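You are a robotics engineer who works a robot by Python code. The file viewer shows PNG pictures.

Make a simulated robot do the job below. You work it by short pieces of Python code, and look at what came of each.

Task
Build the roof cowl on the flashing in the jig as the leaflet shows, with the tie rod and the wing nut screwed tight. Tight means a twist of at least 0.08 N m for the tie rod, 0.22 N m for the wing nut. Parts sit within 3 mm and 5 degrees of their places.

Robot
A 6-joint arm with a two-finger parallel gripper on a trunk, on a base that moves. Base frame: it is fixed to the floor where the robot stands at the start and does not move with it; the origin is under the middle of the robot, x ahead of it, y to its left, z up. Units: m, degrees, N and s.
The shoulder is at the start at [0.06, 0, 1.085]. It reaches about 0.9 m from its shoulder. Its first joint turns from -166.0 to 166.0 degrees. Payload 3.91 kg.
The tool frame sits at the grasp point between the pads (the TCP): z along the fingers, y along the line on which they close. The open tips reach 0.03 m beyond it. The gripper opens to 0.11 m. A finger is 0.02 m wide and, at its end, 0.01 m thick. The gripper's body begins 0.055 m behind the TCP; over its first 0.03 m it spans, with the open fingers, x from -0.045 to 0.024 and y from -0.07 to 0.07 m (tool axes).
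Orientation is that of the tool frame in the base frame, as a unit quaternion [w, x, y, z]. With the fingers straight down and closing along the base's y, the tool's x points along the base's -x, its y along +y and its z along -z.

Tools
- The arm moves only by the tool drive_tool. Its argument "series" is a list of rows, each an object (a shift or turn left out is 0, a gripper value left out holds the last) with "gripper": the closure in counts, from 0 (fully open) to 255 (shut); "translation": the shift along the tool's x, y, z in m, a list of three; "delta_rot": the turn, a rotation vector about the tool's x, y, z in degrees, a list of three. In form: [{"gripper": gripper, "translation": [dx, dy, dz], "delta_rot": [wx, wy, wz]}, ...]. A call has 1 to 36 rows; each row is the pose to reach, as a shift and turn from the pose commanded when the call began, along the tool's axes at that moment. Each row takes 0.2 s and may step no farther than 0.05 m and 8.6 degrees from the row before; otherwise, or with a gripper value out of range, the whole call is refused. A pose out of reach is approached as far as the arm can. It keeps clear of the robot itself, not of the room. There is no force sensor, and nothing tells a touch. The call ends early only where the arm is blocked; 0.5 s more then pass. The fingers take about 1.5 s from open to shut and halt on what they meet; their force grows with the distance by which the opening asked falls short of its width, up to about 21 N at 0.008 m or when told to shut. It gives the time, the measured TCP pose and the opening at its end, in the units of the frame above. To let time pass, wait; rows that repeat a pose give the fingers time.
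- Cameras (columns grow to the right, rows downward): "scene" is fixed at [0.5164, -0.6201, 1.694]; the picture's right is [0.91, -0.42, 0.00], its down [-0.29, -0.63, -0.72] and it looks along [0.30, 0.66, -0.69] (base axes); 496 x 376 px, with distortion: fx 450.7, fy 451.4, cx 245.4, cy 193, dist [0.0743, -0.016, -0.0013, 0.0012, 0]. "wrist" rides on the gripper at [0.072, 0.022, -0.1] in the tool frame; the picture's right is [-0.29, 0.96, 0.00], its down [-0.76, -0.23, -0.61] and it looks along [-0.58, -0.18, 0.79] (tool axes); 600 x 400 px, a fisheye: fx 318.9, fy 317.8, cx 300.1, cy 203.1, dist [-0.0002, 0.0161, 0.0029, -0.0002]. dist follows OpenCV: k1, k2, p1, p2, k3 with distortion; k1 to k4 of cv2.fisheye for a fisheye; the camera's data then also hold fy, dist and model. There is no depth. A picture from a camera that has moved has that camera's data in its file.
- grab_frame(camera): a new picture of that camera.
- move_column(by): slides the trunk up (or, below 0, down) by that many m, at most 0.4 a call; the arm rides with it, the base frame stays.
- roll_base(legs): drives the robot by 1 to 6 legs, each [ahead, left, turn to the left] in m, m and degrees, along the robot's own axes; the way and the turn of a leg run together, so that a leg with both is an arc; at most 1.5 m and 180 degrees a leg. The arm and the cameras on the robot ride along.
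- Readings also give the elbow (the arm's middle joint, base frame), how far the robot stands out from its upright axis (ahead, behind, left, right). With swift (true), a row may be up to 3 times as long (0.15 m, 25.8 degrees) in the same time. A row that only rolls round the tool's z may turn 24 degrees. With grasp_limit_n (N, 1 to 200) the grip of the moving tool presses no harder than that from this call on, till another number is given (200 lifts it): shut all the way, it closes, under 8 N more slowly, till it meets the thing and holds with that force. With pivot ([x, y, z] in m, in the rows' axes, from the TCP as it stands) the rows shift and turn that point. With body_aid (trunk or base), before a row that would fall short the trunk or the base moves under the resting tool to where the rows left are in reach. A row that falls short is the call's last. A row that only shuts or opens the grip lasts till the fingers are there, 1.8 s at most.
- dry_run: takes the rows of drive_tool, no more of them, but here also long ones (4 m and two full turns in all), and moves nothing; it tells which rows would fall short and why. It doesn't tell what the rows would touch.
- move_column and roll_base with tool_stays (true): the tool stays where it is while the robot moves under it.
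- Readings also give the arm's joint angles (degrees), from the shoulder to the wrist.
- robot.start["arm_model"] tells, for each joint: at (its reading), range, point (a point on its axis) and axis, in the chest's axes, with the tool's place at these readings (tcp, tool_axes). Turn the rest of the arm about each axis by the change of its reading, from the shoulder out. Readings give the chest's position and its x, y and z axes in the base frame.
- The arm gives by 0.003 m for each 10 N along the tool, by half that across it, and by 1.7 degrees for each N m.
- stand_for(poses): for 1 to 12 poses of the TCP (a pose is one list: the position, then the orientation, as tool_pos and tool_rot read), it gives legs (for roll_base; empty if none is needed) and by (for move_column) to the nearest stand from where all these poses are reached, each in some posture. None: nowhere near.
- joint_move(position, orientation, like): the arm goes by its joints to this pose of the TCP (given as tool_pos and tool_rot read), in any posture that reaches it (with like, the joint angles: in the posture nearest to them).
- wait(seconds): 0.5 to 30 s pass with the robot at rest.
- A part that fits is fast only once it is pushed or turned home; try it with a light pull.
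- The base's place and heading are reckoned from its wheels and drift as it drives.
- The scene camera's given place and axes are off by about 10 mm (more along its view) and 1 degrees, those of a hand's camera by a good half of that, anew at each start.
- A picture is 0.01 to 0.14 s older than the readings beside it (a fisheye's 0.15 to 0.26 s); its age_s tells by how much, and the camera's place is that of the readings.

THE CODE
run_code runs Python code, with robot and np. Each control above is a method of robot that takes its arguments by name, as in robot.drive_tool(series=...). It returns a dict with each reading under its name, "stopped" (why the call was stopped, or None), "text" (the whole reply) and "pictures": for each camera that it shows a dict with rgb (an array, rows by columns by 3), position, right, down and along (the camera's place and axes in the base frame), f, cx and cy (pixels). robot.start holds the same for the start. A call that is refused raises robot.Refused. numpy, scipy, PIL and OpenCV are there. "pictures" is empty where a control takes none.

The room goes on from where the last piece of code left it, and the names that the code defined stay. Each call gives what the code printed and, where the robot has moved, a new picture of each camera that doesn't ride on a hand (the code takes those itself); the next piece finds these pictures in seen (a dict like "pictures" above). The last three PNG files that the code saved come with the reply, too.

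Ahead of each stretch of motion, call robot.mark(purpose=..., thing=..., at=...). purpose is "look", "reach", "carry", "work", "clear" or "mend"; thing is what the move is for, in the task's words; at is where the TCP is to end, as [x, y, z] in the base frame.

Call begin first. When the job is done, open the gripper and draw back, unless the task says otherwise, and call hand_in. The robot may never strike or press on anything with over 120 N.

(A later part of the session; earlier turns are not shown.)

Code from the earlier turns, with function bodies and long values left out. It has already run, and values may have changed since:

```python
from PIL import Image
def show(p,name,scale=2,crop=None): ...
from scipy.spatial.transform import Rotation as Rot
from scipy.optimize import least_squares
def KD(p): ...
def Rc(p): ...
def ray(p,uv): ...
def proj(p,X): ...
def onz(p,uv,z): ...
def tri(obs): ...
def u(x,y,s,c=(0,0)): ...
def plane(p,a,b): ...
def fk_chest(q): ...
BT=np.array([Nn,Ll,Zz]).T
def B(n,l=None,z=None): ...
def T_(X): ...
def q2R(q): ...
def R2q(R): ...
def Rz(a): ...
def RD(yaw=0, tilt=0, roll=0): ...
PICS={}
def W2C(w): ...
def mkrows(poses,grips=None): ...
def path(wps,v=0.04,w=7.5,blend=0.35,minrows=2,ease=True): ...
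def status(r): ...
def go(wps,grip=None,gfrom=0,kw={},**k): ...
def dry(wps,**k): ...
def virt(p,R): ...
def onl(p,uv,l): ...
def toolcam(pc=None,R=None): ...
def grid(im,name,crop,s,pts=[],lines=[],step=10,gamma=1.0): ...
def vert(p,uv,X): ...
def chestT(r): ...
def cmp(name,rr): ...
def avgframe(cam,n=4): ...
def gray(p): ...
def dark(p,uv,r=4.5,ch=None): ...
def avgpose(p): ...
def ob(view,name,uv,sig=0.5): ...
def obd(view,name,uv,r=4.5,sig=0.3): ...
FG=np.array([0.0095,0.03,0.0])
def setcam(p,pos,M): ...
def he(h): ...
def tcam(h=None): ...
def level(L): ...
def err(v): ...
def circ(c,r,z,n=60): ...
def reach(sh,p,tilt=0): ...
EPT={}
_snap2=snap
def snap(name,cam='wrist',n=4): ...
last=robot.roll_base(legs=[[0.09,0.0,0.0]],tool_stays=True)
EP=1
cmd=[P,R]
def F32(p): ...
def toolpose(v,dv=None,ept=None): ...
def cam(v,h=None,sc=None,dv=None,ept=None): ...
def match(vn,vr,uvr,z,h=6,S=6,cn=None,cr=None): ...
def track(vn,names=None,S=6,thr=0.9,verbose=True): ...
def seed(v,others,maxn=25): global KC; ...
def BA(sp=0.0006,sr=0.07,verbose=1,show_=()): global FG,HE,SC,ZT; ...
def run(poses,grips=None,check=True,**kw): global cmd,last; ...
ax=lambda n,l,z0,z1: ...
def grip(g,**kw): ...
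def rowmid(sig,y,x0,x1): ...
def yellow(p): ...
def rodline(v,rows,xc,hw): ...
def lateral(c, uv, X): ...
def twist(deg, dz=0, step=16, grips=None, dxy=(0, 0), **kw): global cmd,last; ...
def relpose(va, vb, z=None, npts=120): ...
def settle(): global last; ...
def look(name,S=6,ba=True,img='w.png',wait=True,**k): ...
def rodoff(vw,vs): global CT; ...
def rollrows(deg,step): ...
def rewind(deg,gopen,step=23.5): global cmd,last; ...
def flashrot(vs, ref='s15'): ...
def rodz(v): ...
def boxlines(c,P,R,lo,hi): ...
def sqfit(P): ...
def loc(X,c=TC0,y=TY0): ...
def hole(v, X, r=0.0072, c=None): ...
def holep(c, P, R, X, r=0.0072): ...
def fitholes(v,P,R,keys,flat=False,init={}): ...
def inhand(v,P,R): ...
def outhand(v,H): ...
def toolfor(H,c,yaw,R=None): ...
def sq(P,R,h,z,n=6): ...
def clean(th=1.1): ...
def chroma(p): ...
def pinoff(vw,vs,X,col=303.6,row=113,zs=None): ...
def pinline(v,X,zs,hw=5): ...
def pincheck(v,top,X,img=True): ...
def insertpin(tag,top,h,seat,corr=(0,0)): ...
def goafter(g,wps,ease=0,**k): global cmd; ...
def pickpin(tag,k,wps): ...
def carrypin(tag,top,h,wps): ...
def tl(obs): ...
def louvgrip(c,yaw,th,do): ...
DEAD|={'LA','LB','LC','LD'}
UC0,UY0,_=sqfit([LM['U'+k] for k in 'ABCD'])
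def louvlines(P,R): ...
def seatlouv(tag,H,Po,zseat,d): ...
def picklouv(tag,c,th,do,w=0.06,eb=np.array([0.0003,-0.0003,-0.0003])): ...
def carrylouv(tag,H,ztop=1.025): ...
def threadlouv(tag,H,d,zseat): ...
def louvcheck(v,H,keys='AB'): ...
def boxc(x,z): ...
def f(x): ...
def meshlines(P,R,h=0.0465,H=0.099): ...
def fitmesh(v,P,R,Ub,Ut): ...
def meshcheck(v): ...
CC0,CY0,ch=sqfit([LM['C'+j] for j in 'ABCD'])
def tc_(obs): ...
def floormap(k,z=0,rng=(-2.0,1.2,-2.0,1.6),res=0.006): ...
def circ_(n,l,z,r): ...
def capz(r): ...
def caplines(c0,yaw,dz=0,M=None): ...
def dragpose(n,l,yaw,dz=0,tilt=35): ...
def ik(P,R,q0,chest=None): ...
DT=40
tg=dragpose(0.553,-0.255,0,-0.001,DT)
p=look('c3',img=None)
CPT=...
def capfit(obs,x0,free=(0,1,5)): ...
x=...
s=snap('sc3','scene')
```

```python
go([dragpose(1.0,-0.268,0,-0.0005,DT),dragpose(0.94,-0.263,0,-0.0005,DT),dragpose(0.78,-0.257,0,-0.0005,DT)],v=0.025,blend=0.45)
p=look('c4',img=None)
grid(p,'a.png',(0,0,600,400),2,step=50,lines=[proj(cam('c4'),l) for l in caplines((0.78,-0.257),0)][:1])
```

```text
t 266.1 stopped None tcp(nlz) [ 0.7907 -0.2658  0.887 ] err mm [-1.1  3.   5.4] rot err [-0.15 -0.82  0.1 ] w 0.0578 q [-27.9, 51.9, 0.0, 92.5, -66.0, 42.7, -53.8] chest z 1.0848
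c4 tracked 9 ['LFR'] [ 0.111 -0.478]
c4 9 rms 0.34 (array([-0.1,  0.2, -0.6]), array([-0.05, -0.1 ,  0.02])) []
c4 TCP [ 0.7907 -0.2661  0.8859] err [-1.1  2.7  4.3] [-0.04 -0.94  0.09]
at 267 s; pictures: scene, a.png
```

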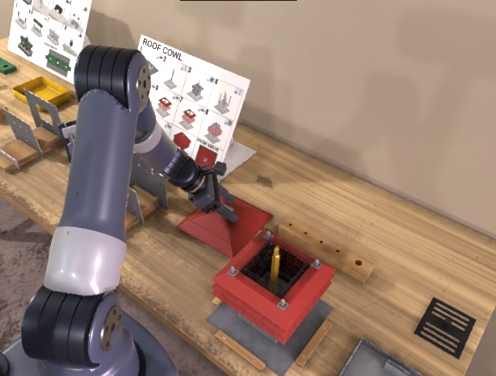

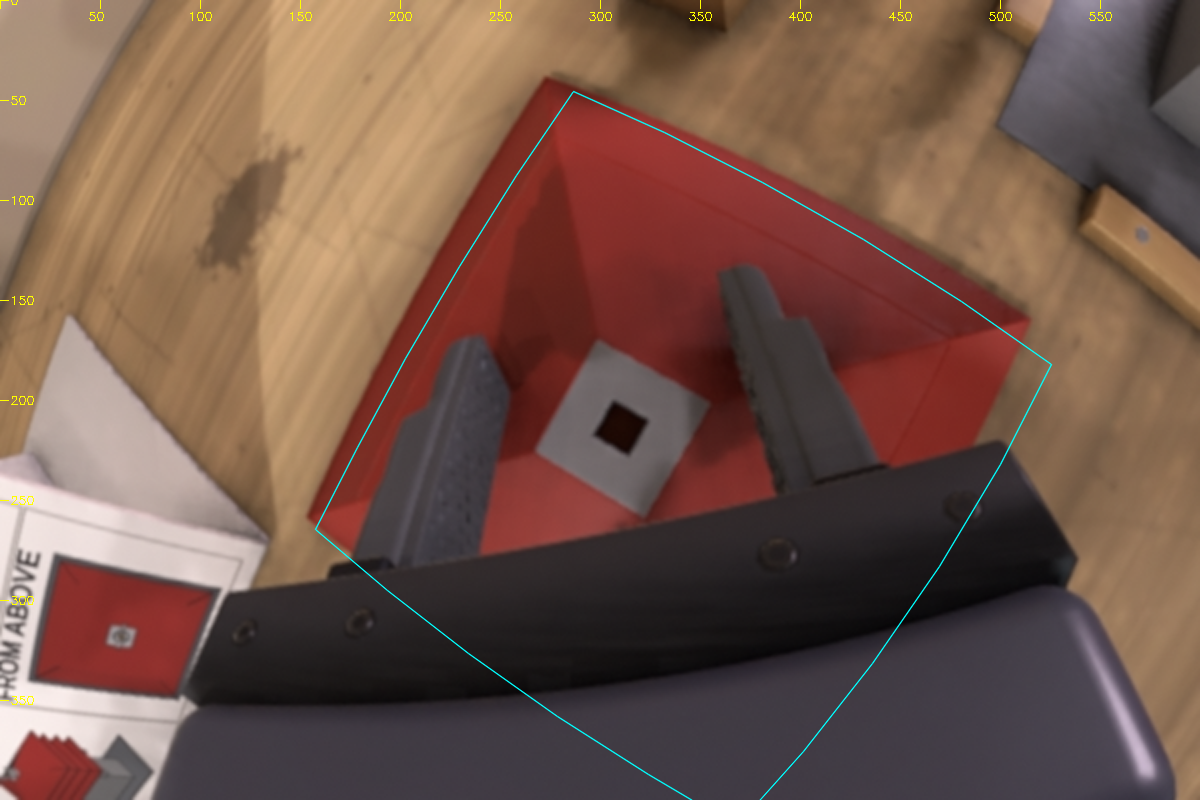

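```python
x=capfit([('c4','BR',(273,38)),('c4','FR',(514.5,160)),('c4','BL',(153.5,259)),('c4','H',(310.3,213.5)),('c4','pBR',(299.5,169.5)),('c4','pFR',(354.5,202)),('c4','pBL',(268,225)),('c4','pFL',(322.5,258))],[0.78,-0.257,0.823,0,0,0])
P,R=toolpose('c4');M=Rot.from_euler('z',x[5],degrees=True).as_matrix()
for s in (1,-1):
    v=M.T@(T_(P+R@np.array([-0.01,s*0.0578/2,0.03]))-x[:3]);print(v,'gap',round(v[2]+0.823-capz(max(abs(v[0]),abs(v[1]))),4))
for k,xx in (('c3',[1.0159,-0.3233,0.823,0,0,-3.16]),('c2',[CC0[0],CC0[1],0.823,0,0,CY0])):
    P,R=toolpose(k);M=Rot.from_euler('z',xx[5],degrees=True).as_matrix()
    for s in (1,-1):
        v=M.T@(T_(P+R@np.array([-0.01,s*0.0575/2,0.03]))-xx[:3]);print(k,v,'gap',round(v[2]+0.823-capz(max(abs(v[0]),abs(v[1]))),4))
```

```text
cap [ 0.7892 -0.2621  0.823   0.      0.      2.3184] res [-0.1 -0.   1.  -0.5 -0.2 -0.5  0.1  0.2 -0.8  0.1  1.  -0.6 -0.6  0.4 -0.3  0.6]
[-0.0114 -0.0322  0.0333] gap 0.0001
[0.031  0.0071 0.034 ] gap 0.0002
c3 [-0.0014 -0.0344  0.0317] gap -0.0005
c3 [0.0368 0.0086 0.0311] gap -0.0
c2 [-0.0005 -0.0407  0.0303] gap 0.0009
c2 [ 0.0404 -0.0002  0.0305] gap 0.0009
at 267 s; pictures: none, as the robot has not moved
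```

```python
go([dragpose(0.765,-0.257,-0.3,0.0025,DT),dragpose(0.542,-0.262,-4,0.0025,DT)],v=0.025,blend=0.45)
p=look('c5',img=None)
grid(p,'a.png',(0,0,600,400),2,step=50,lines=[proj(cam('c5'),l) for l in caplines((0.553,-0.262),0)][:1]+[proj(cam('c5'),np.array([B(0.496,l,0.819) for l in np.linspace(-0.8,0.2,40)]))])
s=snap('sc5','scene')
```

```text
t 269.4 stopped None tcp(nlz) [ 0.5507 -0.2722  0.8859] err mm [-2.2  2.4  1.3] rot err [-0.03 -0.63  0.01] w 0.0577 q [-52.3, 41.5, 0.0, 127.2, -67.4, 43.6, -15.5] chest z 1.085
c5 tracked 6 ['LFR'] [-0.3474  1.0936]
c5 6 rms 0.52 (array([ 0.4, -0.3,  0. ]), array([-0.08,  0.02,  0.08])) []
c5 TCP [ 0.5512 -0.2733  0.8859] err [-1.8  1.3  1.2] [-0.07 -0.59 -0.09]
at 270 s; pictures: scene, a.png
```

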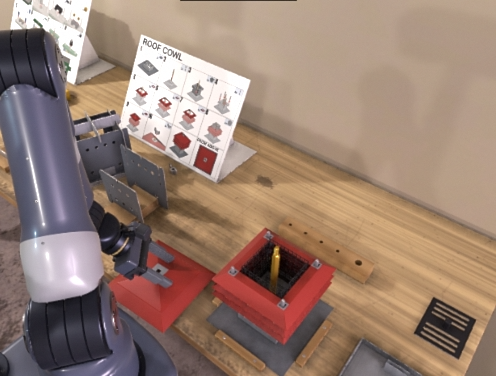

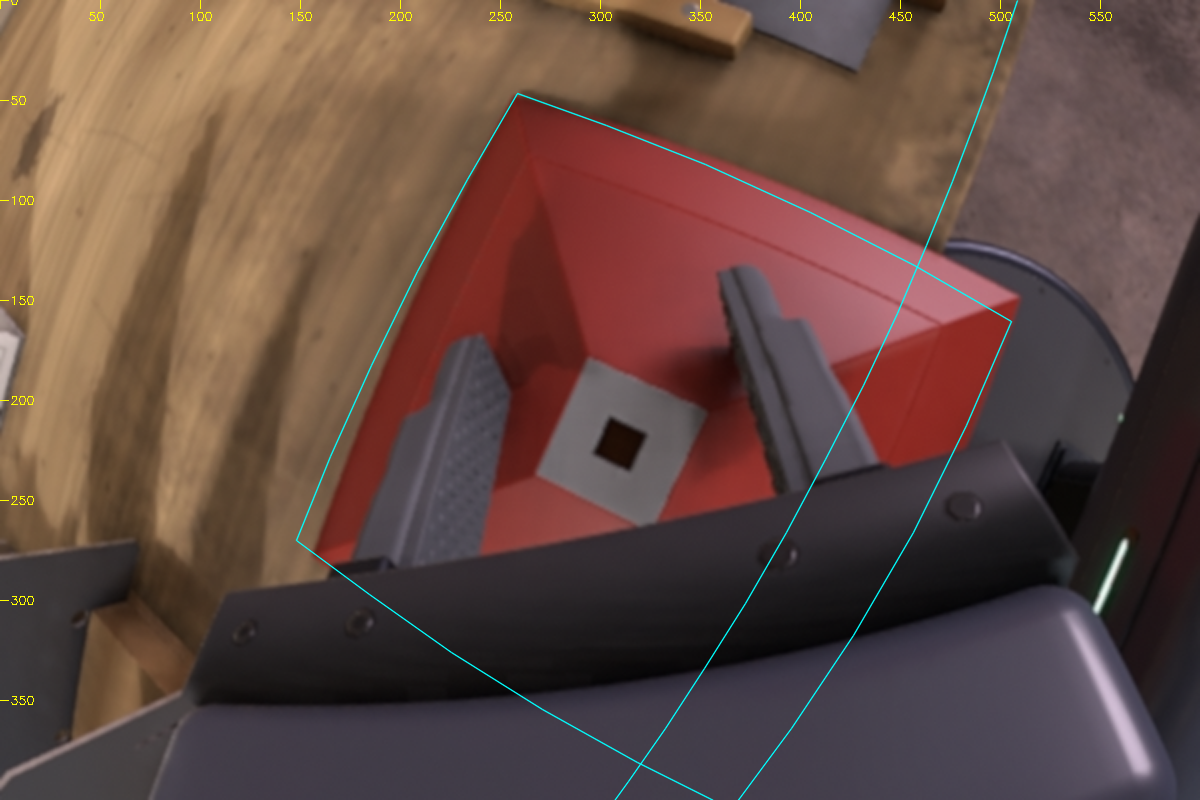

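```python
obs=[('c5','BR',(257.5,48)),('c5','FR',(509.5,148)),('c5','BL',(157,277)),('c5','H',(310,222)),('c5','pBR',(295,178.5)),('c5','pFR',(353,205)),('c5','pBL',(268,236.5))]
x=capfit(obs,[0.553,-0.262,0.823,0,0,0]);x6=capfit(obs,x,free=range(6))
print([T_(onz(cam('c5'),q,0.819)).round(4).tolist() for q in ((472,123),(483,93),(497,55),(513,5))])
grid(PICS['c5'],'a.png',(400,0,600,200),5,step=20,lines=[proj(cam('c5'),l) for l in caplines(x,x[5])][:1],gamma=0.8)
grid(PICS['sc5'],'b.png',(90,220,260,376),6,step=20,lines=[proj(cam('sc5'),l) for l in caplines(x,x[5])][:1]+[proj(cam('sc5'),np.array([B(0.49,l,0.819) for l in np.linspace(-0.8,0.2,40)]))])
```

```text
cap [ 0.5482 -0.2659  0.823   0.      0.      3.0891] res [-0.1 -0.5 -0.2  0.5 -0.4  0.7 -0.1 -0.6 -0.5 -0.2  0.8  0.3  0.   0. ]
cap [ 0.5483 -0.266   0.8225 -0.1972  0.1222  3.0862] res [ 0.1 -0.3 -0.2  0.4  0.4  0.4 -0.2 -0.6 -0.6 -0.1  0.6  0.3  0.1 -0. ]
[[0.4903, -0.3668, 0.819], [0.4908, -0.3907, 0.819], [0.4908, -0.4248, 0.819], [0.4911, -0.478, 0.819]]
at 270 s; pictures: a.png, b.png
```

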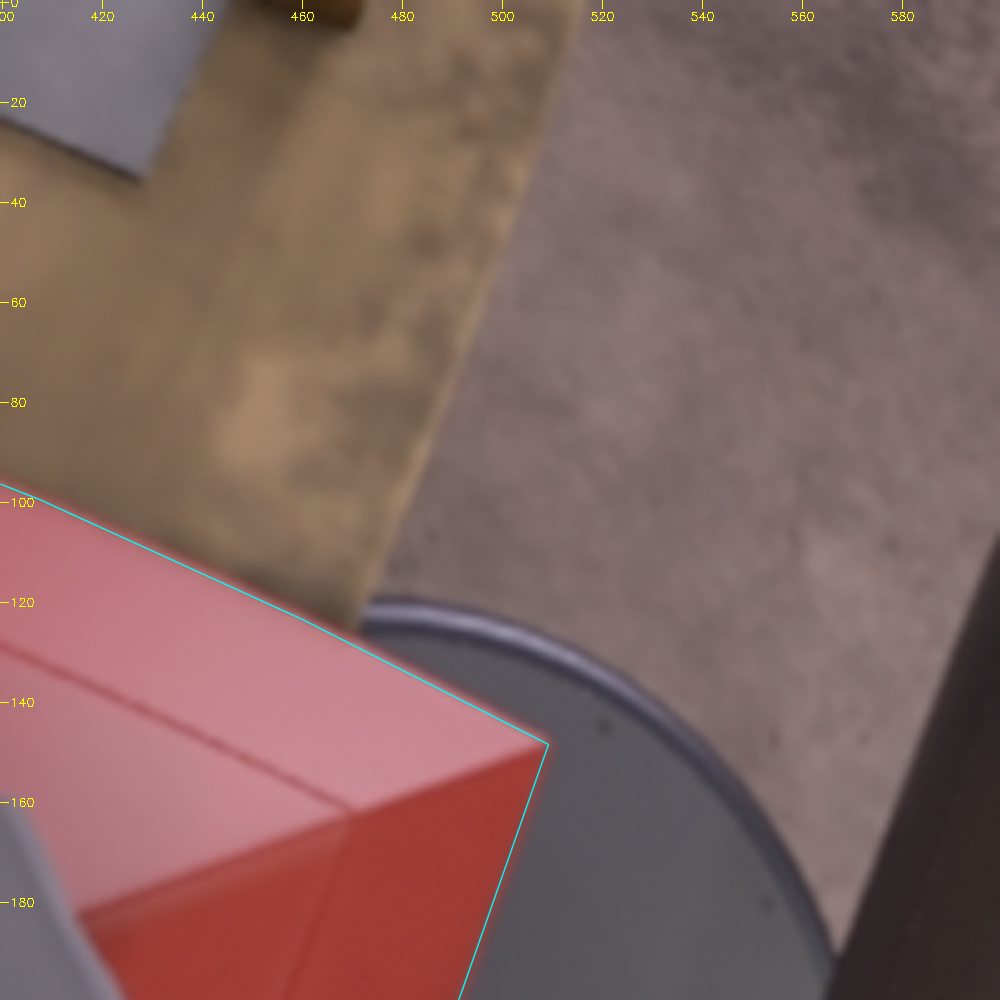

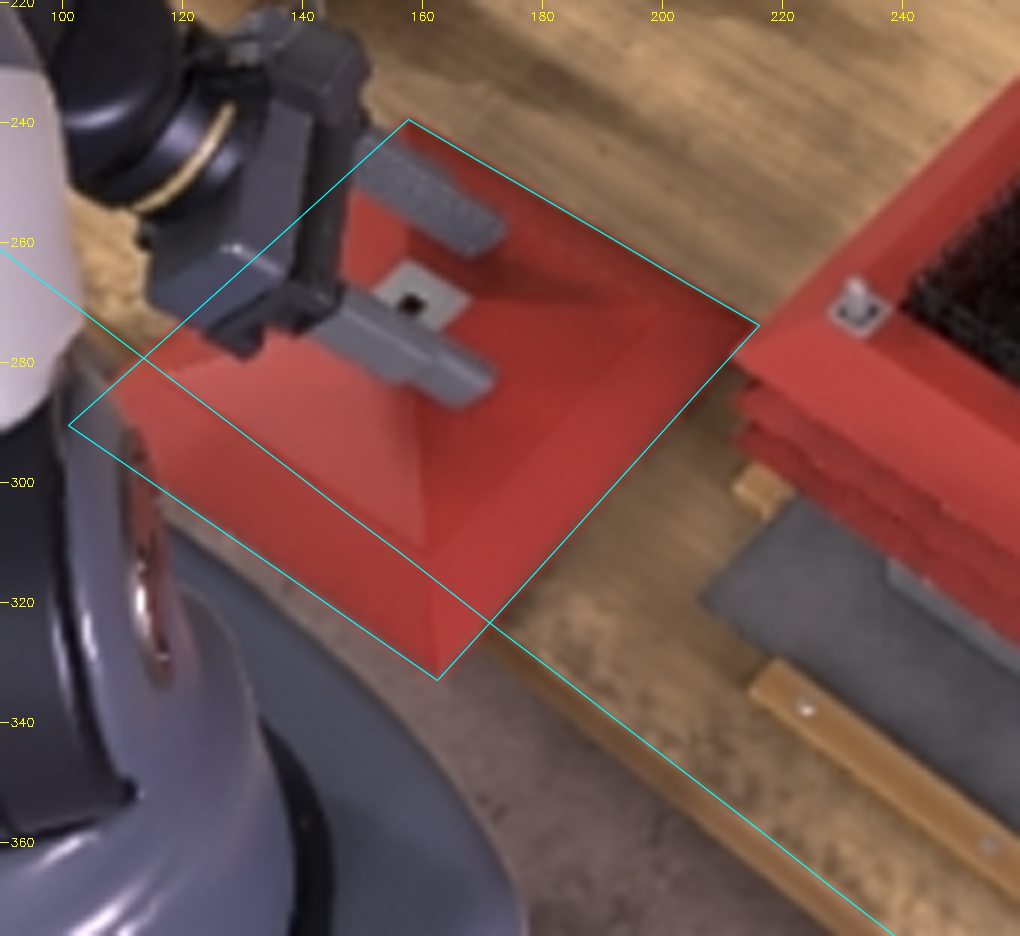

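```python
CAPX=x.copy()
SL=np.degrees(np.arctan2(0.018,0.026));print(SL)
def capgrip(c,yaw,bite=0.022,back=0,d=0.001,M=None):
    # c: cap centre at eave level (table); tool pinching the front eave, camera on the right
    M=Rot.from_euler('z',yaw,degrees=True).as_matrix() if M is None else M
    a=np.radians(SL);z=np.array([np.cos(a),0,np.sin(a)]);xx=np.array([0,-1.,0]);y=np.cross(z,xx)
    P=np.array(c[:3])+M@(np.array([-0.092,0,0])+z*(bite-0.03-back)+y*d)
    return B(P),BT@M@np.c_[xx,y,z]
SEATZ=0.9865
ca=np.array(last['chest axes']).T
for bn,bl,bz in ((-0.12,-0.2,0.686),(-0.12,-0.2,0.72),(-0.10,-0.2,0.686)):
    ch=(B(bn,bl,bz),ca);q=[10,20,0,120,0,-100,90];print(bn,bl,bz)
    for nm,(P,R) in (('pre',capgrip(CAPX,CAPX[5],back=0.06)),('pre',capgrip(CAPX,CAPX[5],back=0.035)),('grasp',capgrip(CAPX,CAPX[5])),('lift',capgrip((0.548,-0.266,1.06),0)),('over',capgrip((UC0[0],UC0[1],1.06),UY0)),('seat',capgrip((UC0[0],UC0[1],SEATZ),UY0)),('back',capgrip((UC0[0],UC0[1],SEATZ),UY0,back=0.06))):
        q,e=ik(P,R,q,ch);print(nm,T_(P),q.round(0),round(e,1))
Image.fromarray(np.hstack([floormap(k,rng=(-1.0,0.4,-0.9,0.6),res=0.0025) for k in ('v8','v13','v16')])).save('a.png')
```

```text
34.69515353123397
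-0.12 -0.2 0.686
pre [ 0.4011 -0.2738  0.7835] [  15.   39.    0.  119.  -16. -103.  -83.] 0.0
pre [ 0.4216 -0.2727  0.7977] [ 14.  37.   0. 115. -15. -99. -82.] 0.0
grasp [ 0.4504 -0.2712  0.8176] [ 13.  36.   0. 110. -13. -92. -81.] 0.0
lift [ 0.45   -0.266   1.0546] [ 10.   9.   0.  95. -12. -50. -76.] 0.0
over [ 0.5398 -0.5122  1.0546] [ 35.  38.   0.  57. -37. -51. -43.] 0.0
seat [ 0.5398 -0.5122  0.9811] [ 35.  41.   0.  65. -33. -60. -50.] 0.0
back [ 0.4904 -0.5115  0.947 ] [ 39.  37.   0.  77. -33. -69. -53.] 0.0
-0.12 -0.2 0.72
pre [ 0.4011 -0.2738  0.7835] [  15.   45.    0.  118.  -16. -109.  -84.] 0.0
pre [ 0.4216 -0.2727  0.7977] [  14.   44.    0.  115.  -15. -104.  -83.] 0.0
grasp [ 0.4504 -0.2712  0.8176] [ 13.  42.   0. 110. -13. -98. -82.] 0.0
lift [ 0.45   -0.266   1.0546] [ 10.  12.   0.  99. -11. -56. -78.] 0.0
over [ 0.5398 -0.5122  1.0546] [ 35.  39.   0.  61. -35. -55. -47.] 0.0
seat [ 0.5398 -0.5122  0.9811] [ 35.  43.   0.  67. -32. -64. -53.] 0.0
back [ 0.4904 -0.5115  0.947 ] [ 39.  40.   0.  79. -32. -73. -56.] 0.0
-0.1 -0.2 0.686
pre [ 0.4011 -0.2738  0.7835] [  16.   38.    0.  122.  -17. -106.  -83.] 0.0
pre [ 0.4216 -0.2727  0.7977] [  15.   36.    0.  119.  -15. -101.  -82.] 0.0
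grasp [ 0.4504 -0.2712  0.8176] [ 13.  35.   0. 114. -14. -94. -81.] 0.0
lift [ 0.45   -0.266   1.0546] [ 11.   6.   0.  98. -12. -50. -76.] 0.0
over [ 0.5398 -0.5122  1.0546] [ 37.  35.   0.  61. -37. -53. -43.] 0.0
seat [ 0.5398 -0.5122  0.9811] [ 37.  38.   0.  69. -33. -62. -50.] 0.0
back [ 0.4904 -0.5115  0.947 ] [ 40.  35.   0.  80. -34. -71. -52.] 0.0
at 270 s; pictures: a.png
```

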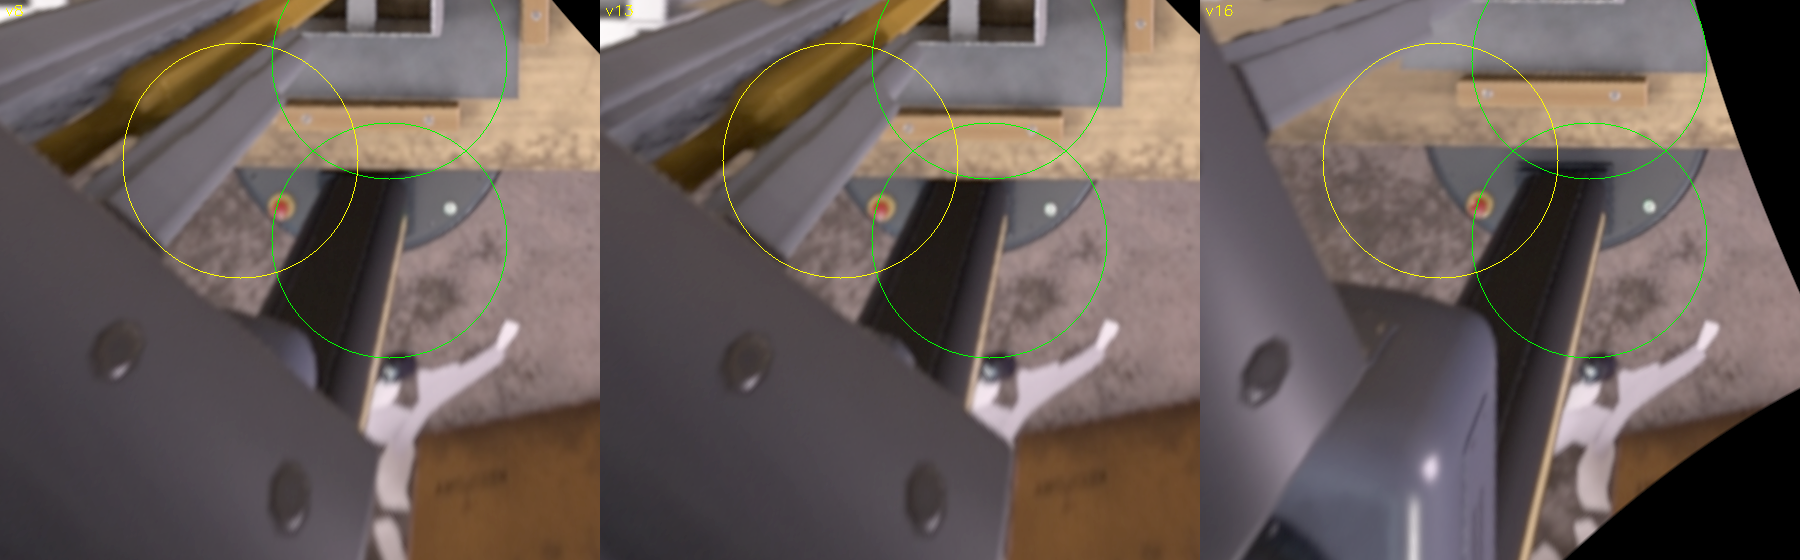

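```python
Pg,Rg=capgrip(CAPX,CAPX[5])
robot.mark(purpose='reach',thing='cap',at=[float(v) for v in Pg])
go([(cmd[0]+[0,0,0.045],cmd[1])],grip=W2C(0.05),gfrom=0.6,v=0.025)
cp=np.array(last['chest position']);d=ca.T@(B(-0.10,-0.2,0)-cp);print(d)
last=robot.roll_base(legs=[[float(d[0]),float(d[1]),0]]);print(last['text'])
```

```text
t 271.1 stopped None tcp(nlz) [ 0.5528 -0.2743  0.9288] err mm [-0.1  0.3 -0.8] rot err [-0.06 -0.15 -0.11] w 0.0499 q [-51.7, 31.4, 0.0, 127.7, -59.1, 47.6, -28.1] chest z 1.0849
[-0.3459  0.1719 -1.0848]
t: 273.5
tool_pos: [0.2344, 0.0086, 0.9288]
tool_rot: [0.063, 0.923, -0.175, 0.337]
grip_width: 0.0499
joint angles: [-51.8, 31.5, 0.0, 127.8, -59.1, 47.5, -27.9]
elbow: [0.0959, -0.0342, 1.4109]
trunk travel left (down, up): [-0.525, 0.065]
robot x, y, heading: [0.0105, -0.218, 27.1]
stands out: [0.35, 0.296, 0.296, 0.296]
chest position: [0.0098, -0.2214, 1.0836]
chest axes: [[0.8882, 0.4594, -0.0005], [-0.4594, 0.8882, -0.0008], [0.0001, 0.0009, 1.0]]
at 274 s; pictures: scene
```

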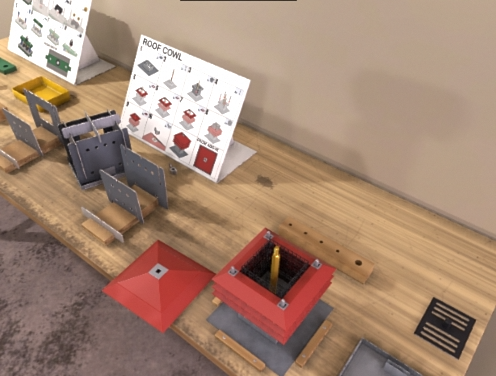

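```python
last=robot.move_column(by=-0.39);print(last['text'])
settle()
print(EP,EPT)
q0=np.array(last['joint angles']);Pp,Rp=capgrip(CAPX,CAPX[5],back=0.06)
q1,e=ik(Pp,Rp,[15,38,0,120,-16,-104,-83]);print(q1.round(1),e)
cp=np.array(last['chest position']);ca=np.array(last['chest axes']).T
for t in np.linspace(0,1,11):
    T=fk_chest(q0+(q1-q0)*t);P=cp+ca@T[:3,3];R=ca@T[:3,:3];print(round(t,1),T_(P),'tip',T_(P+0.03*R[:,2]),'cam',T_(P+R@np.array([0.076,0.023,-0.105])))
```

```text
t: 278.8
tool_pos: [0.2348, 0.0096, 0.54]
tool_rot: [0.063, 0.923, -0.175, 0.337]
grip_width: 0.0499
joint angles: [-51.9, 31.3, 0.0, 127.7, -58.8, 47.7, -28.2]
elbow: [0.0926, -0.0325, 1.0203]
trunk travel left (down, up): [-0.135, 0.455]
robot x, y, heading: [0.0106, -0.2179, 27.2]
stands out: [0.349, 0.296, 0.296, 0.296]
chest position: [0.0106, -0.2216, 0.6946]
chest axes: [[0.8882, 0.4594, -0.0002], [-0.4594, 0.8882, -0.001], [-0.0003, 0.0009, 1.0]]
1 {0: array([0.0003, 0.0004, 0.0004])}
[  16.9   39.1    0.   123.6  -17.2 -108.2  -83.8] 1.1102230246251565e-13
0.0 [ 0.2124 -0.0997  0.5395] tip [ 0.2251 -0.1142  0.5166] cam [ 0.1888 -0.108   0.6688]
0.1 [ 0.214  -0.0809  0.509 ] tip [ 0.2234 -0.0899  0.4819] cam [ 0.2055 -0.1182  0.6349]
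0.2 [ 0.2259 -0.0562  0.4937] tip [ 0.2338 -0.0583  0.4648] cam [ 0.2224 -0.1232  0.6069]
0.3 [ 0.2507 -0.0328  0.4945] tip [ 0.2594 -0.028   0.4662] cam [ 0.2427 -0.1257  0.5874]
0.4 [ 0.2875 -0.0188  0.5111] tip [ 0.2991 -0.0079  0.4856] cam [ 0.268  -0.1301  0.5785]
0.5 [ 0.3316 -0.0206  0.5417] tip [ 0.3476 -0.0058  0.5211] cam [ 0.297  -0.1415  0.5807]
0.6 [ 0.3757 -0.0423  0.5834] tip [ 0.3967 -0.0261  0.5694] cam [ 0.326  -0.1638  0.5937]
0.7 [ 0.4112 -0.0838  0.6327] tip [ 0.4366 -0.0691  0.6263] cam [ 0.3495 -0.1989  0.6156]
0.8 [ 0.4304 -0.1414  0.6853] tip [ 0.4582 -0.1303  0.6871] cam [ 0.3613 -0.2455  0.6438]
0.9 [ 0.4276 -0.2078  0.737 ] tip [ 0.4553 -0.2016  0.7468] cam [ 0.3563 -0.2993  0.6747]
1.0 [ 0.4011 -0.2738  0.7835] tip [ 0.4257 -0.2725  0.8005] cam [ 0.332  -0.3537  0.7048]
at 279 s; pictures: scene
```

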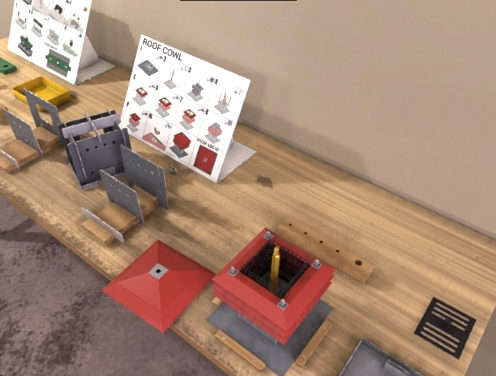

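```python
Pp,Rp=capgrip(CAPX,CAPX[5],back=0.08)
Rp=Rp@Rot.from_euler('x',-6,degrees=True).as_matrix();print(T_(Rp[:,2]))
q1,e=ik(Pp,Rp,[15,38,0,120,-16,-104,-83]);print(q1.round(1),e)
mx=0
for t in np.linspace(0,1,21):
    T=fk_chest(q0+(q1-q0)*t);P=cp+ca@T[:3,3];R=ca@T[:3,:3];mx=max(mx,max(T_(P+R@np.array([a,b,0.03]))[0] for a in (-.01,.01) for b in (-.035,.035)))
print('max n',mx)
assert T_(Rp[:,2])[2]<0.55 and mx<0.47
last=robot.joint_move(position=[float(v) for v in Pp],orientation=[float(v) for v in R2q(Rp)],like=[float(v) for v in q1]);print(last['text'])
settle();EP=2;EPT[1]=np.zeros(3)
cmd=[Pp,Rp]
p=snap('g1');s=snap('sg1','scene');print(err('g1'))
grid(p,'a.png',(0,0,600,400),2,step=50,lines=[proj(cam('g1'),l) for l in caplines(CAPX,CAPX[5])][:1]+[proj(cam('g1'),np.array([B(0.4905,l,0.819) for l in np.linspace(-0.8,0.2,40)]))],gamma=0.8)
```

```text
[0.8759 0.0473 0.4801]
[  19.    36.4    0.   128.2  -20.  -104.4  -84.1] 3.469446951953614e-13
max n 0.44649897264596006
t: 284.0
tool_pos: [0.4683, -0.0667, 0.7722]
tool_rot: [0.747, -0.444, 0.253, -0.425]
grip_width: 0.0499
joint angles: [19.2, 36.2, 0.0, 128.3, -20.3, -104.0, -83.9]
elbow: [0.2507, -0.166, 1.008]
trunk travel left (down, up): [-0.135, 0.455]
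robot x, y, heading: [0.0106, -0.2179, 27.2]
stands out: [0.521, 0.296, 0.296, 0.296]
chest position: [0.011, -0.222, 0.6947]
chest axes: [[0.8882, 0.4594, -0.0005], [-0.4594, 0.8882, -0.0002], [0.0004, 0.0004, 1.0]]
(array([0.0002, 0.0001, 0.0004]), array([0.0524, 0.2034, 0.2104]))
at 285 s; pictures: scene, a.png
```

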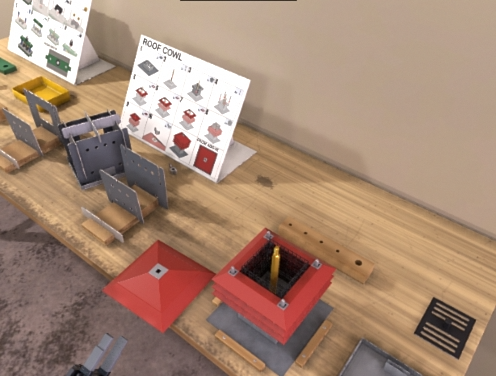

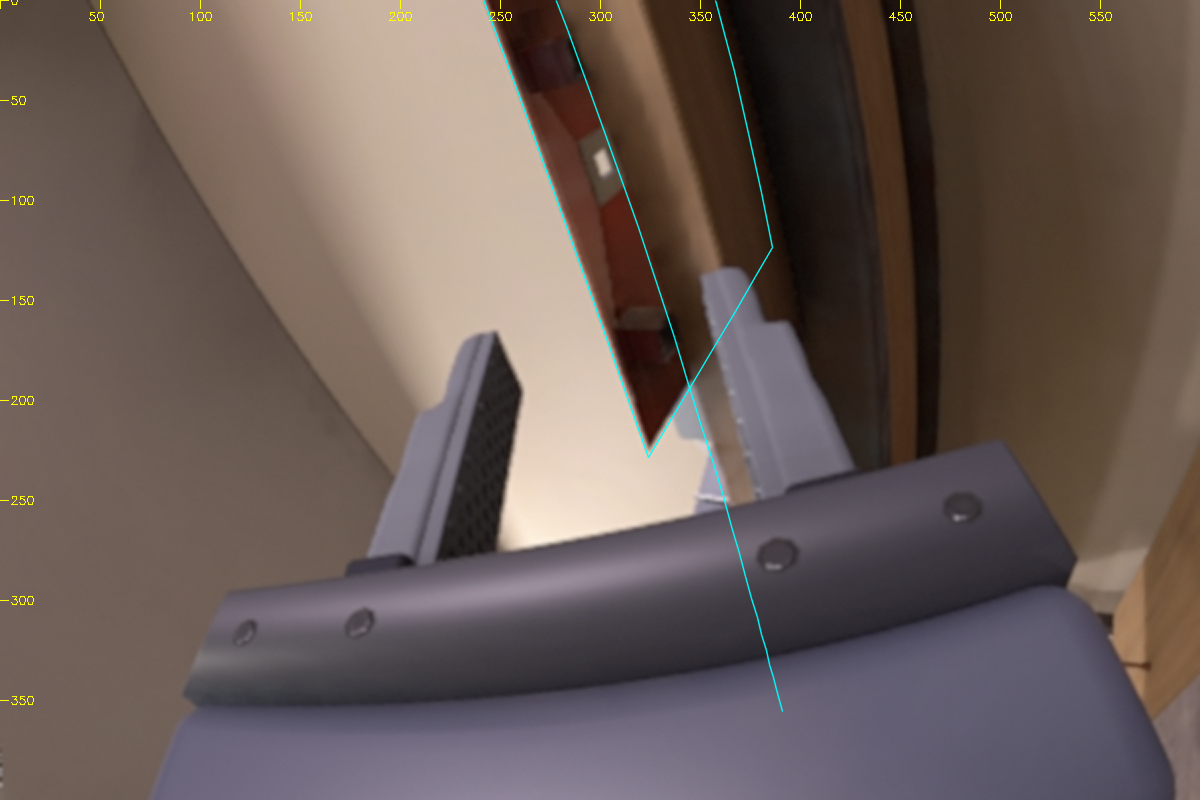

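```python
c=cam('g1');M=Rot.from_euler('z',CAPX[5],degrees=True).as_matrix()
pts=[proj(c,B(CAPX[:3]+M@np.array(v))) for v in (CPT['FL'],(0,0,0.039),(-0.058,0.058,-0.004),(-0.058,-0.058,-0.004))];print(pts)
grid(PICS['g1'],'a.png',(230,0,400,260),5,step=20,pts=pts,gamma=0.55)
P,R=toolpose('g1');cs=cam('sg1')
fl=[proj(cs,np.array([P+R@np.array([a*0.01,s*(0.025+b*0.01),0.03]) for a,b in ((1,0),(1,1),(-1,1),(-1,0),(1,0))])) for s in (1,-1)]
grid(PICS['sg1'],'b.png',(60,315,160,376),10,step=10,lines=fl)
grid(PICS['sg1'],'c.png',(90,220,260,376),6,step=20,lines=[proj(cs,l) for l in caplines(CAPX,CAPX[5])])
print(FG)
```

```text
[array([323.5702, 228.2009]), array([302.1564,  82.699 ]), array([334.7969, 169.8163]), array([291.0191,  28.6524])]
[0.0098 0.0291 0.0011]
at 285 s; pictures: a.png, b.png, c.png
```

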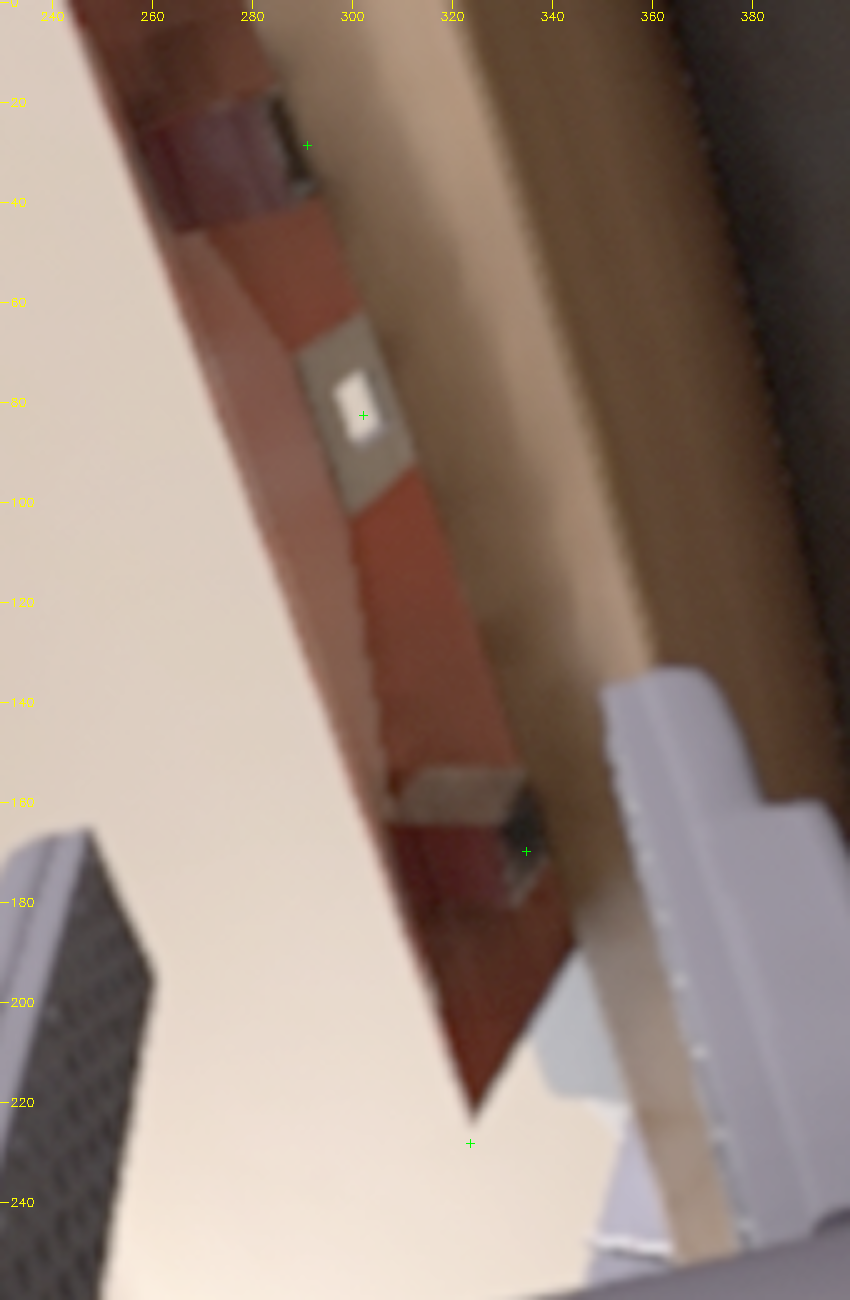

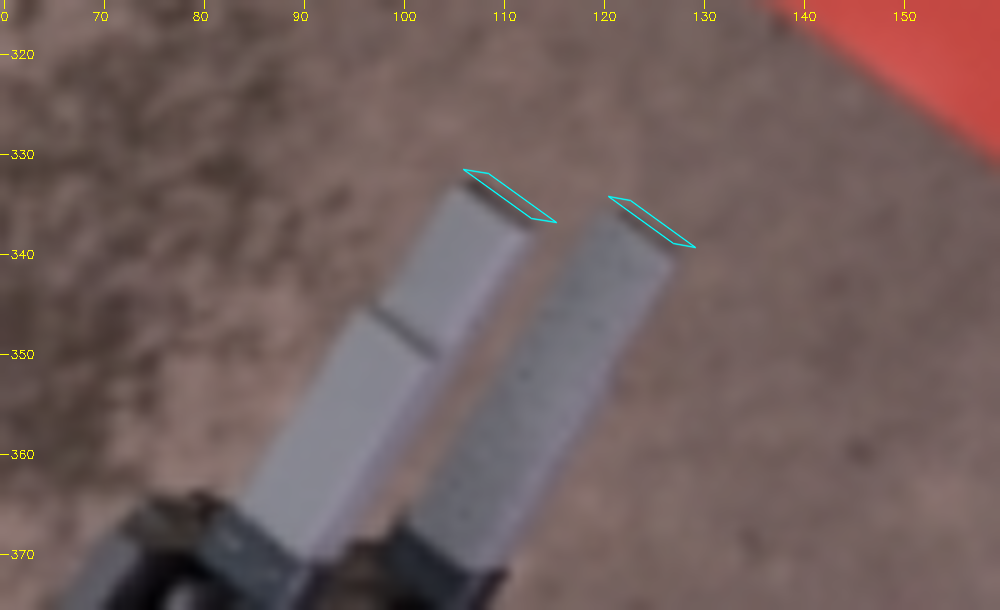

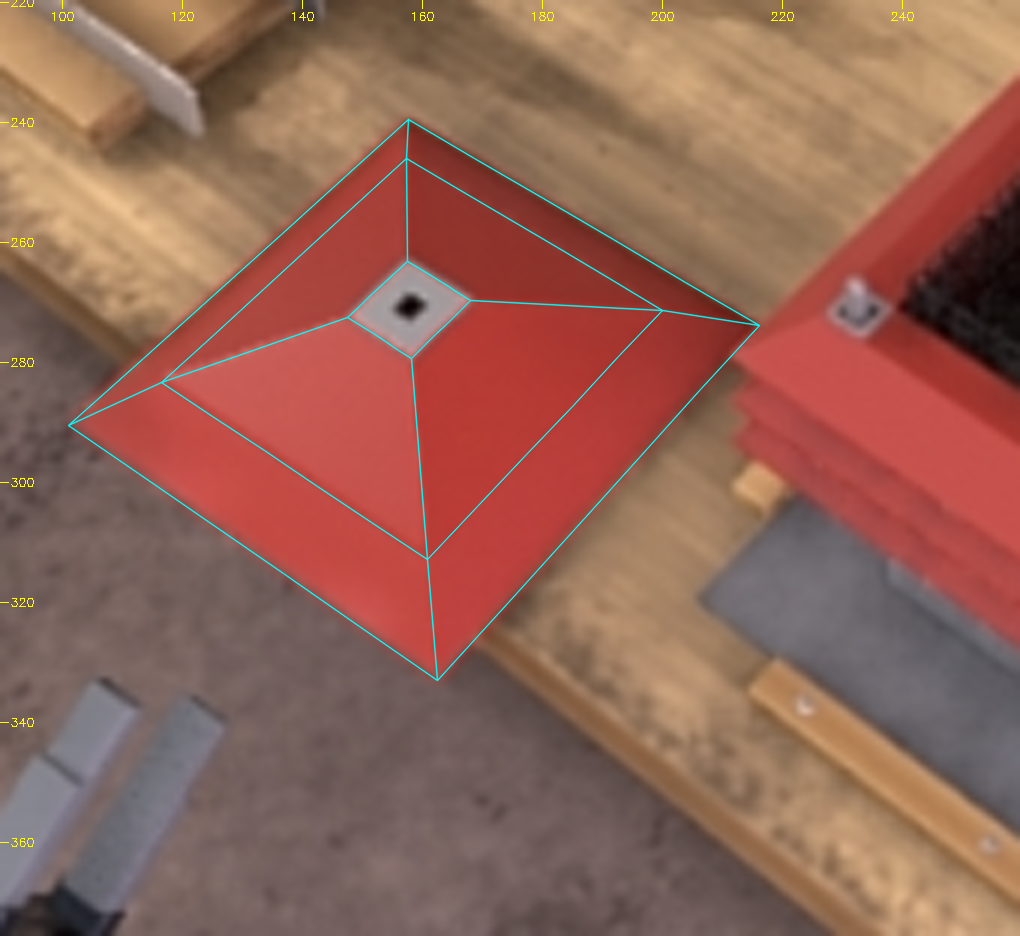

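```python
EP=1;CUR=2;EPT.pop(1,None);EPT[2]=np.zeros(3)
def snap(name,cam='wrist',n=4):
    p=_snap2(name,cam,n);p['ep']=CUR if cam=='wrist' else EP;return p
PICS['sg1']['ep']=1
def o2w(P,R,e=None):
    e=EPT[CUR] if e is None else e;c=B(0.7,-0.45,0);M=Rz(np.degrees(e[2]));return c+M@(P-c)+[e[0],e[1],0],M@R
def w2o(P,R,e=None):
    e=EPT[CUR] if e is None else e;c=B(0.7,-0.45,0);M=Rz(np.degrees(e[2]));return c+M.T@(P-c-np.array([e[0],e[1],0])),M.T@R
def setept(e,old=None):
    global cmd
    old=EPT[CUR].copy() if old is None else old
    cmd=list(o2w(*w2o(*cmd,old),e));EPT[CUR]=np.array(e,float)
    for p in PICS.values():
        if p['ep']==CUR: p['cmd']=o2w(*w2o(*p['cmd'],old),e)
def status(r):
    p,R=o2w(np.array(r['tool_pos']),q2R(r['tool_rot']))
    print('t',r['t'],'stopped',r['stopped'],'tcp(nlz)',T_(p),'err mm',np.round(T_(p-cmd[0])*1e3,1),'rot err',np.round(np.degrees(T_(Rot.from_matrix(R@cmd[1].T).as_rotvec())),2),'w',r['grip_width'],'q',r['joint angles'],'chest z',r['chest position'][2])
def edgepts(k,pts3,span=4,sign=0,chan=None):
    # subpixel strongest-gradient search across a projected polyline
    from scipy.ndimage import map_coordinates,gaussian_filter
    im=PICS[k]['rgb'].astype(float);c=cam(k);q=proj(c,pts3);t=np.gradient(q,axis=0);t/=np.linalg.norm(t,axis=1)[:,None];nn=np.c_[-t[:,1],t[:,0]]
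    ss=np.arange(-span,span+.01,0.25);out=[]
    for i in range(len(q)):
        if not(3<q[i,0]<im.shape[1]-4 and 3<q[i,1]<im.shape[0]-4): out.append(None);continue
        pr=0
        for o in (-1,0,1):
            xy=q[i]+ss[:,None]*nn[i]+o*t[i];pr=pr+np.array([map_coordinates(im[...,ch],[xy[:,1],xy[:,0]],order=1) for ch in range(3)])/3
        g=np.linalg.norm(np.gradient(pr,axis=1),axis=0);g=np.convolve(g,np.ones(5)/5,'same');j=g.argmax()
        if j<2 or j>len(ss)-3 or g[j]<1.0: out.append(None);continue
        w=np.clip(g-0.6*g[j],0,None)*(np.abs(ss-ss[j])<2);out.append((q[i]+(w@ss/w.sum())*nn[i],nn[i]))
    return out
def capw(x,v): return B(x[:3]+Rot.from_rotvec(np.radians(x[3:])).apply(v)) if np.ndim(v)==1 else (x[:3]+Rot.from_rotvec(np.radians(x[3:])).apply(v))@BT.T
fe=capw(CAPX,np.array([(-0.092,t,0) for t in np.linspace(-0.03,0.085,14)]));le=capw(CAPX,np.array([(t,0.092,-0.001) for t in np.linspace(-0.087,-0.068,4)]))
be=np.array([B(0.4905,l,0.819) for l in np.linspace(-0.27,-0.23,5)])
E=[(X,e) for L_ in (fe,le,be) for X,e in zip(L_,edgepts('g1',L_,5)) if e]
def f(v):
    c=cam('g1',dv=np.r_[0,0,v[3],0,0,0],ept={2:v[:3]})
    return np.r_[[(proj(c,X)-e[0])@e[1]/0.5 for X,e in E],(proj(c,capw(CAPX,(0,0,0.0395)))-(301.3,80.5))/0.4,v[2]/np.radians(0.4),v[3]/0.001]
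s=least_squares(f,np.zeros(4),x_scale=1e-3,loss='soft_l1');print(T_(np.r_[s.x[:2],0]),np.degrees(s.x[2]),s.x[3],s.fun.round(1))
e=s.x[:3];print('shift at TCP',T_(o2w(*cmd,e)[0]-cmd[0]))
P,R=o2w(*PICS['g1']['avg'],e);P=P+[0,0,s.x[3]]
fl=[proj(cs,np.array([P+R@np.array([a*0.01,s_*(0.025+b*0.01),0.0295]) for a,b in ((1,0),(1,1),(-1,1),(-1,0),(1,0))])) for s_ in (1,-1)]
grid(PICS['sg1'],'b.png',(60,315,160,376),10,step=10,lines=fl)
```

```text
[-0.0009  0.0039  0.    ] 0.33112004039504006 -0.0004026086799204264 [-0.7 -0.6 -0.6 -0.6 -0.8 -0.4 -0.4  0.2  0.3 -0.3  0.3  0.5  0.1  0.1 -0.3  0.8  0.6  0.9  1.2  1.   1.9  1.2  1.  -0.1 -3.5  0.8 -0.4]
shift at TCP [-0.002   0.0021  0.    ]
at 285 s; pictures: b.png
```

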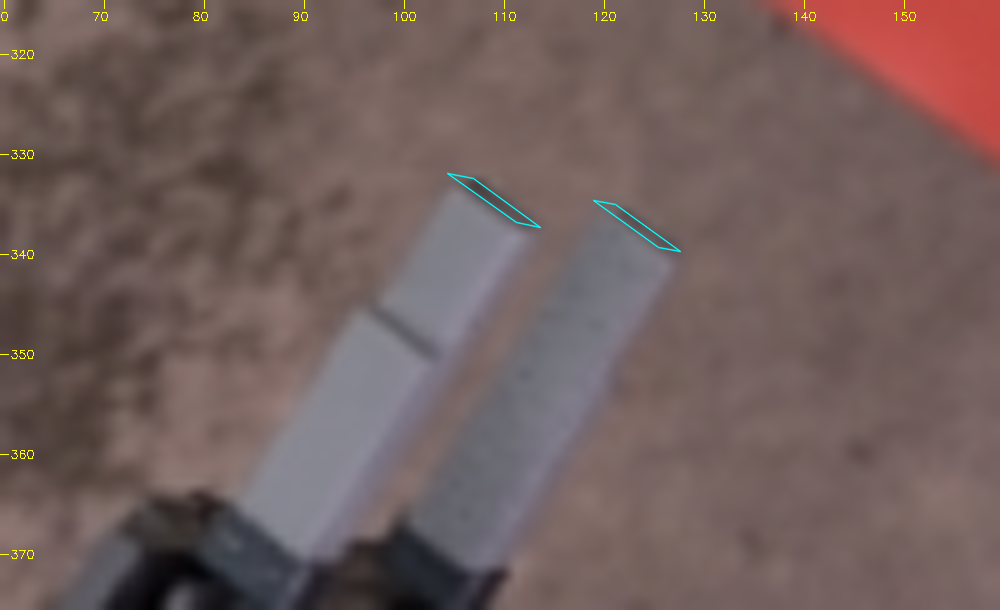

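```python
setept(e)
go([capgrip(CAPX,CAPX[5],back=0.04,d=0.0005),capgrip(CAPX,CAPX[5],back=0.008,d=0.0005)],grip=W2C(0.018),v=0.016,w=3)
settle();p=snap('g2');s=snap('sg2','scene');print(err('g2'))
c=cam('g2')
grid(p,'a.png',(150,0,450,300),4,step=50,lines=[proj(c,l) for l in caplines(CAPX,CAPX[5])][:1],pts=[proj(c,capw(CAPX,(0,0,0.0395)))],gamma=0.7)
grid(s,'b.png',(70,220,240,376),6,step=20,lines=[proj(cs,l) for l in caplines(CAPX,CAPX[5])][:1])
```

```text
t 286.3 stopped None tcp(nlz) [ 0.4434 -0.2711  0.8135] err mm [-0.1  0.4  0. ] rot err [-0.18  0.26  0.13] w 0.018 q [14.7, 35.6, 0.0, 116.3, -14.6, -97.4, -81.8] chest z 0.6947
(array([-0.0004, -0.0002,  0.0006]), array([-0.1145,  0.278 ,  0.1292]))
at 287 s; pictures: scene, a.png, b.png
```

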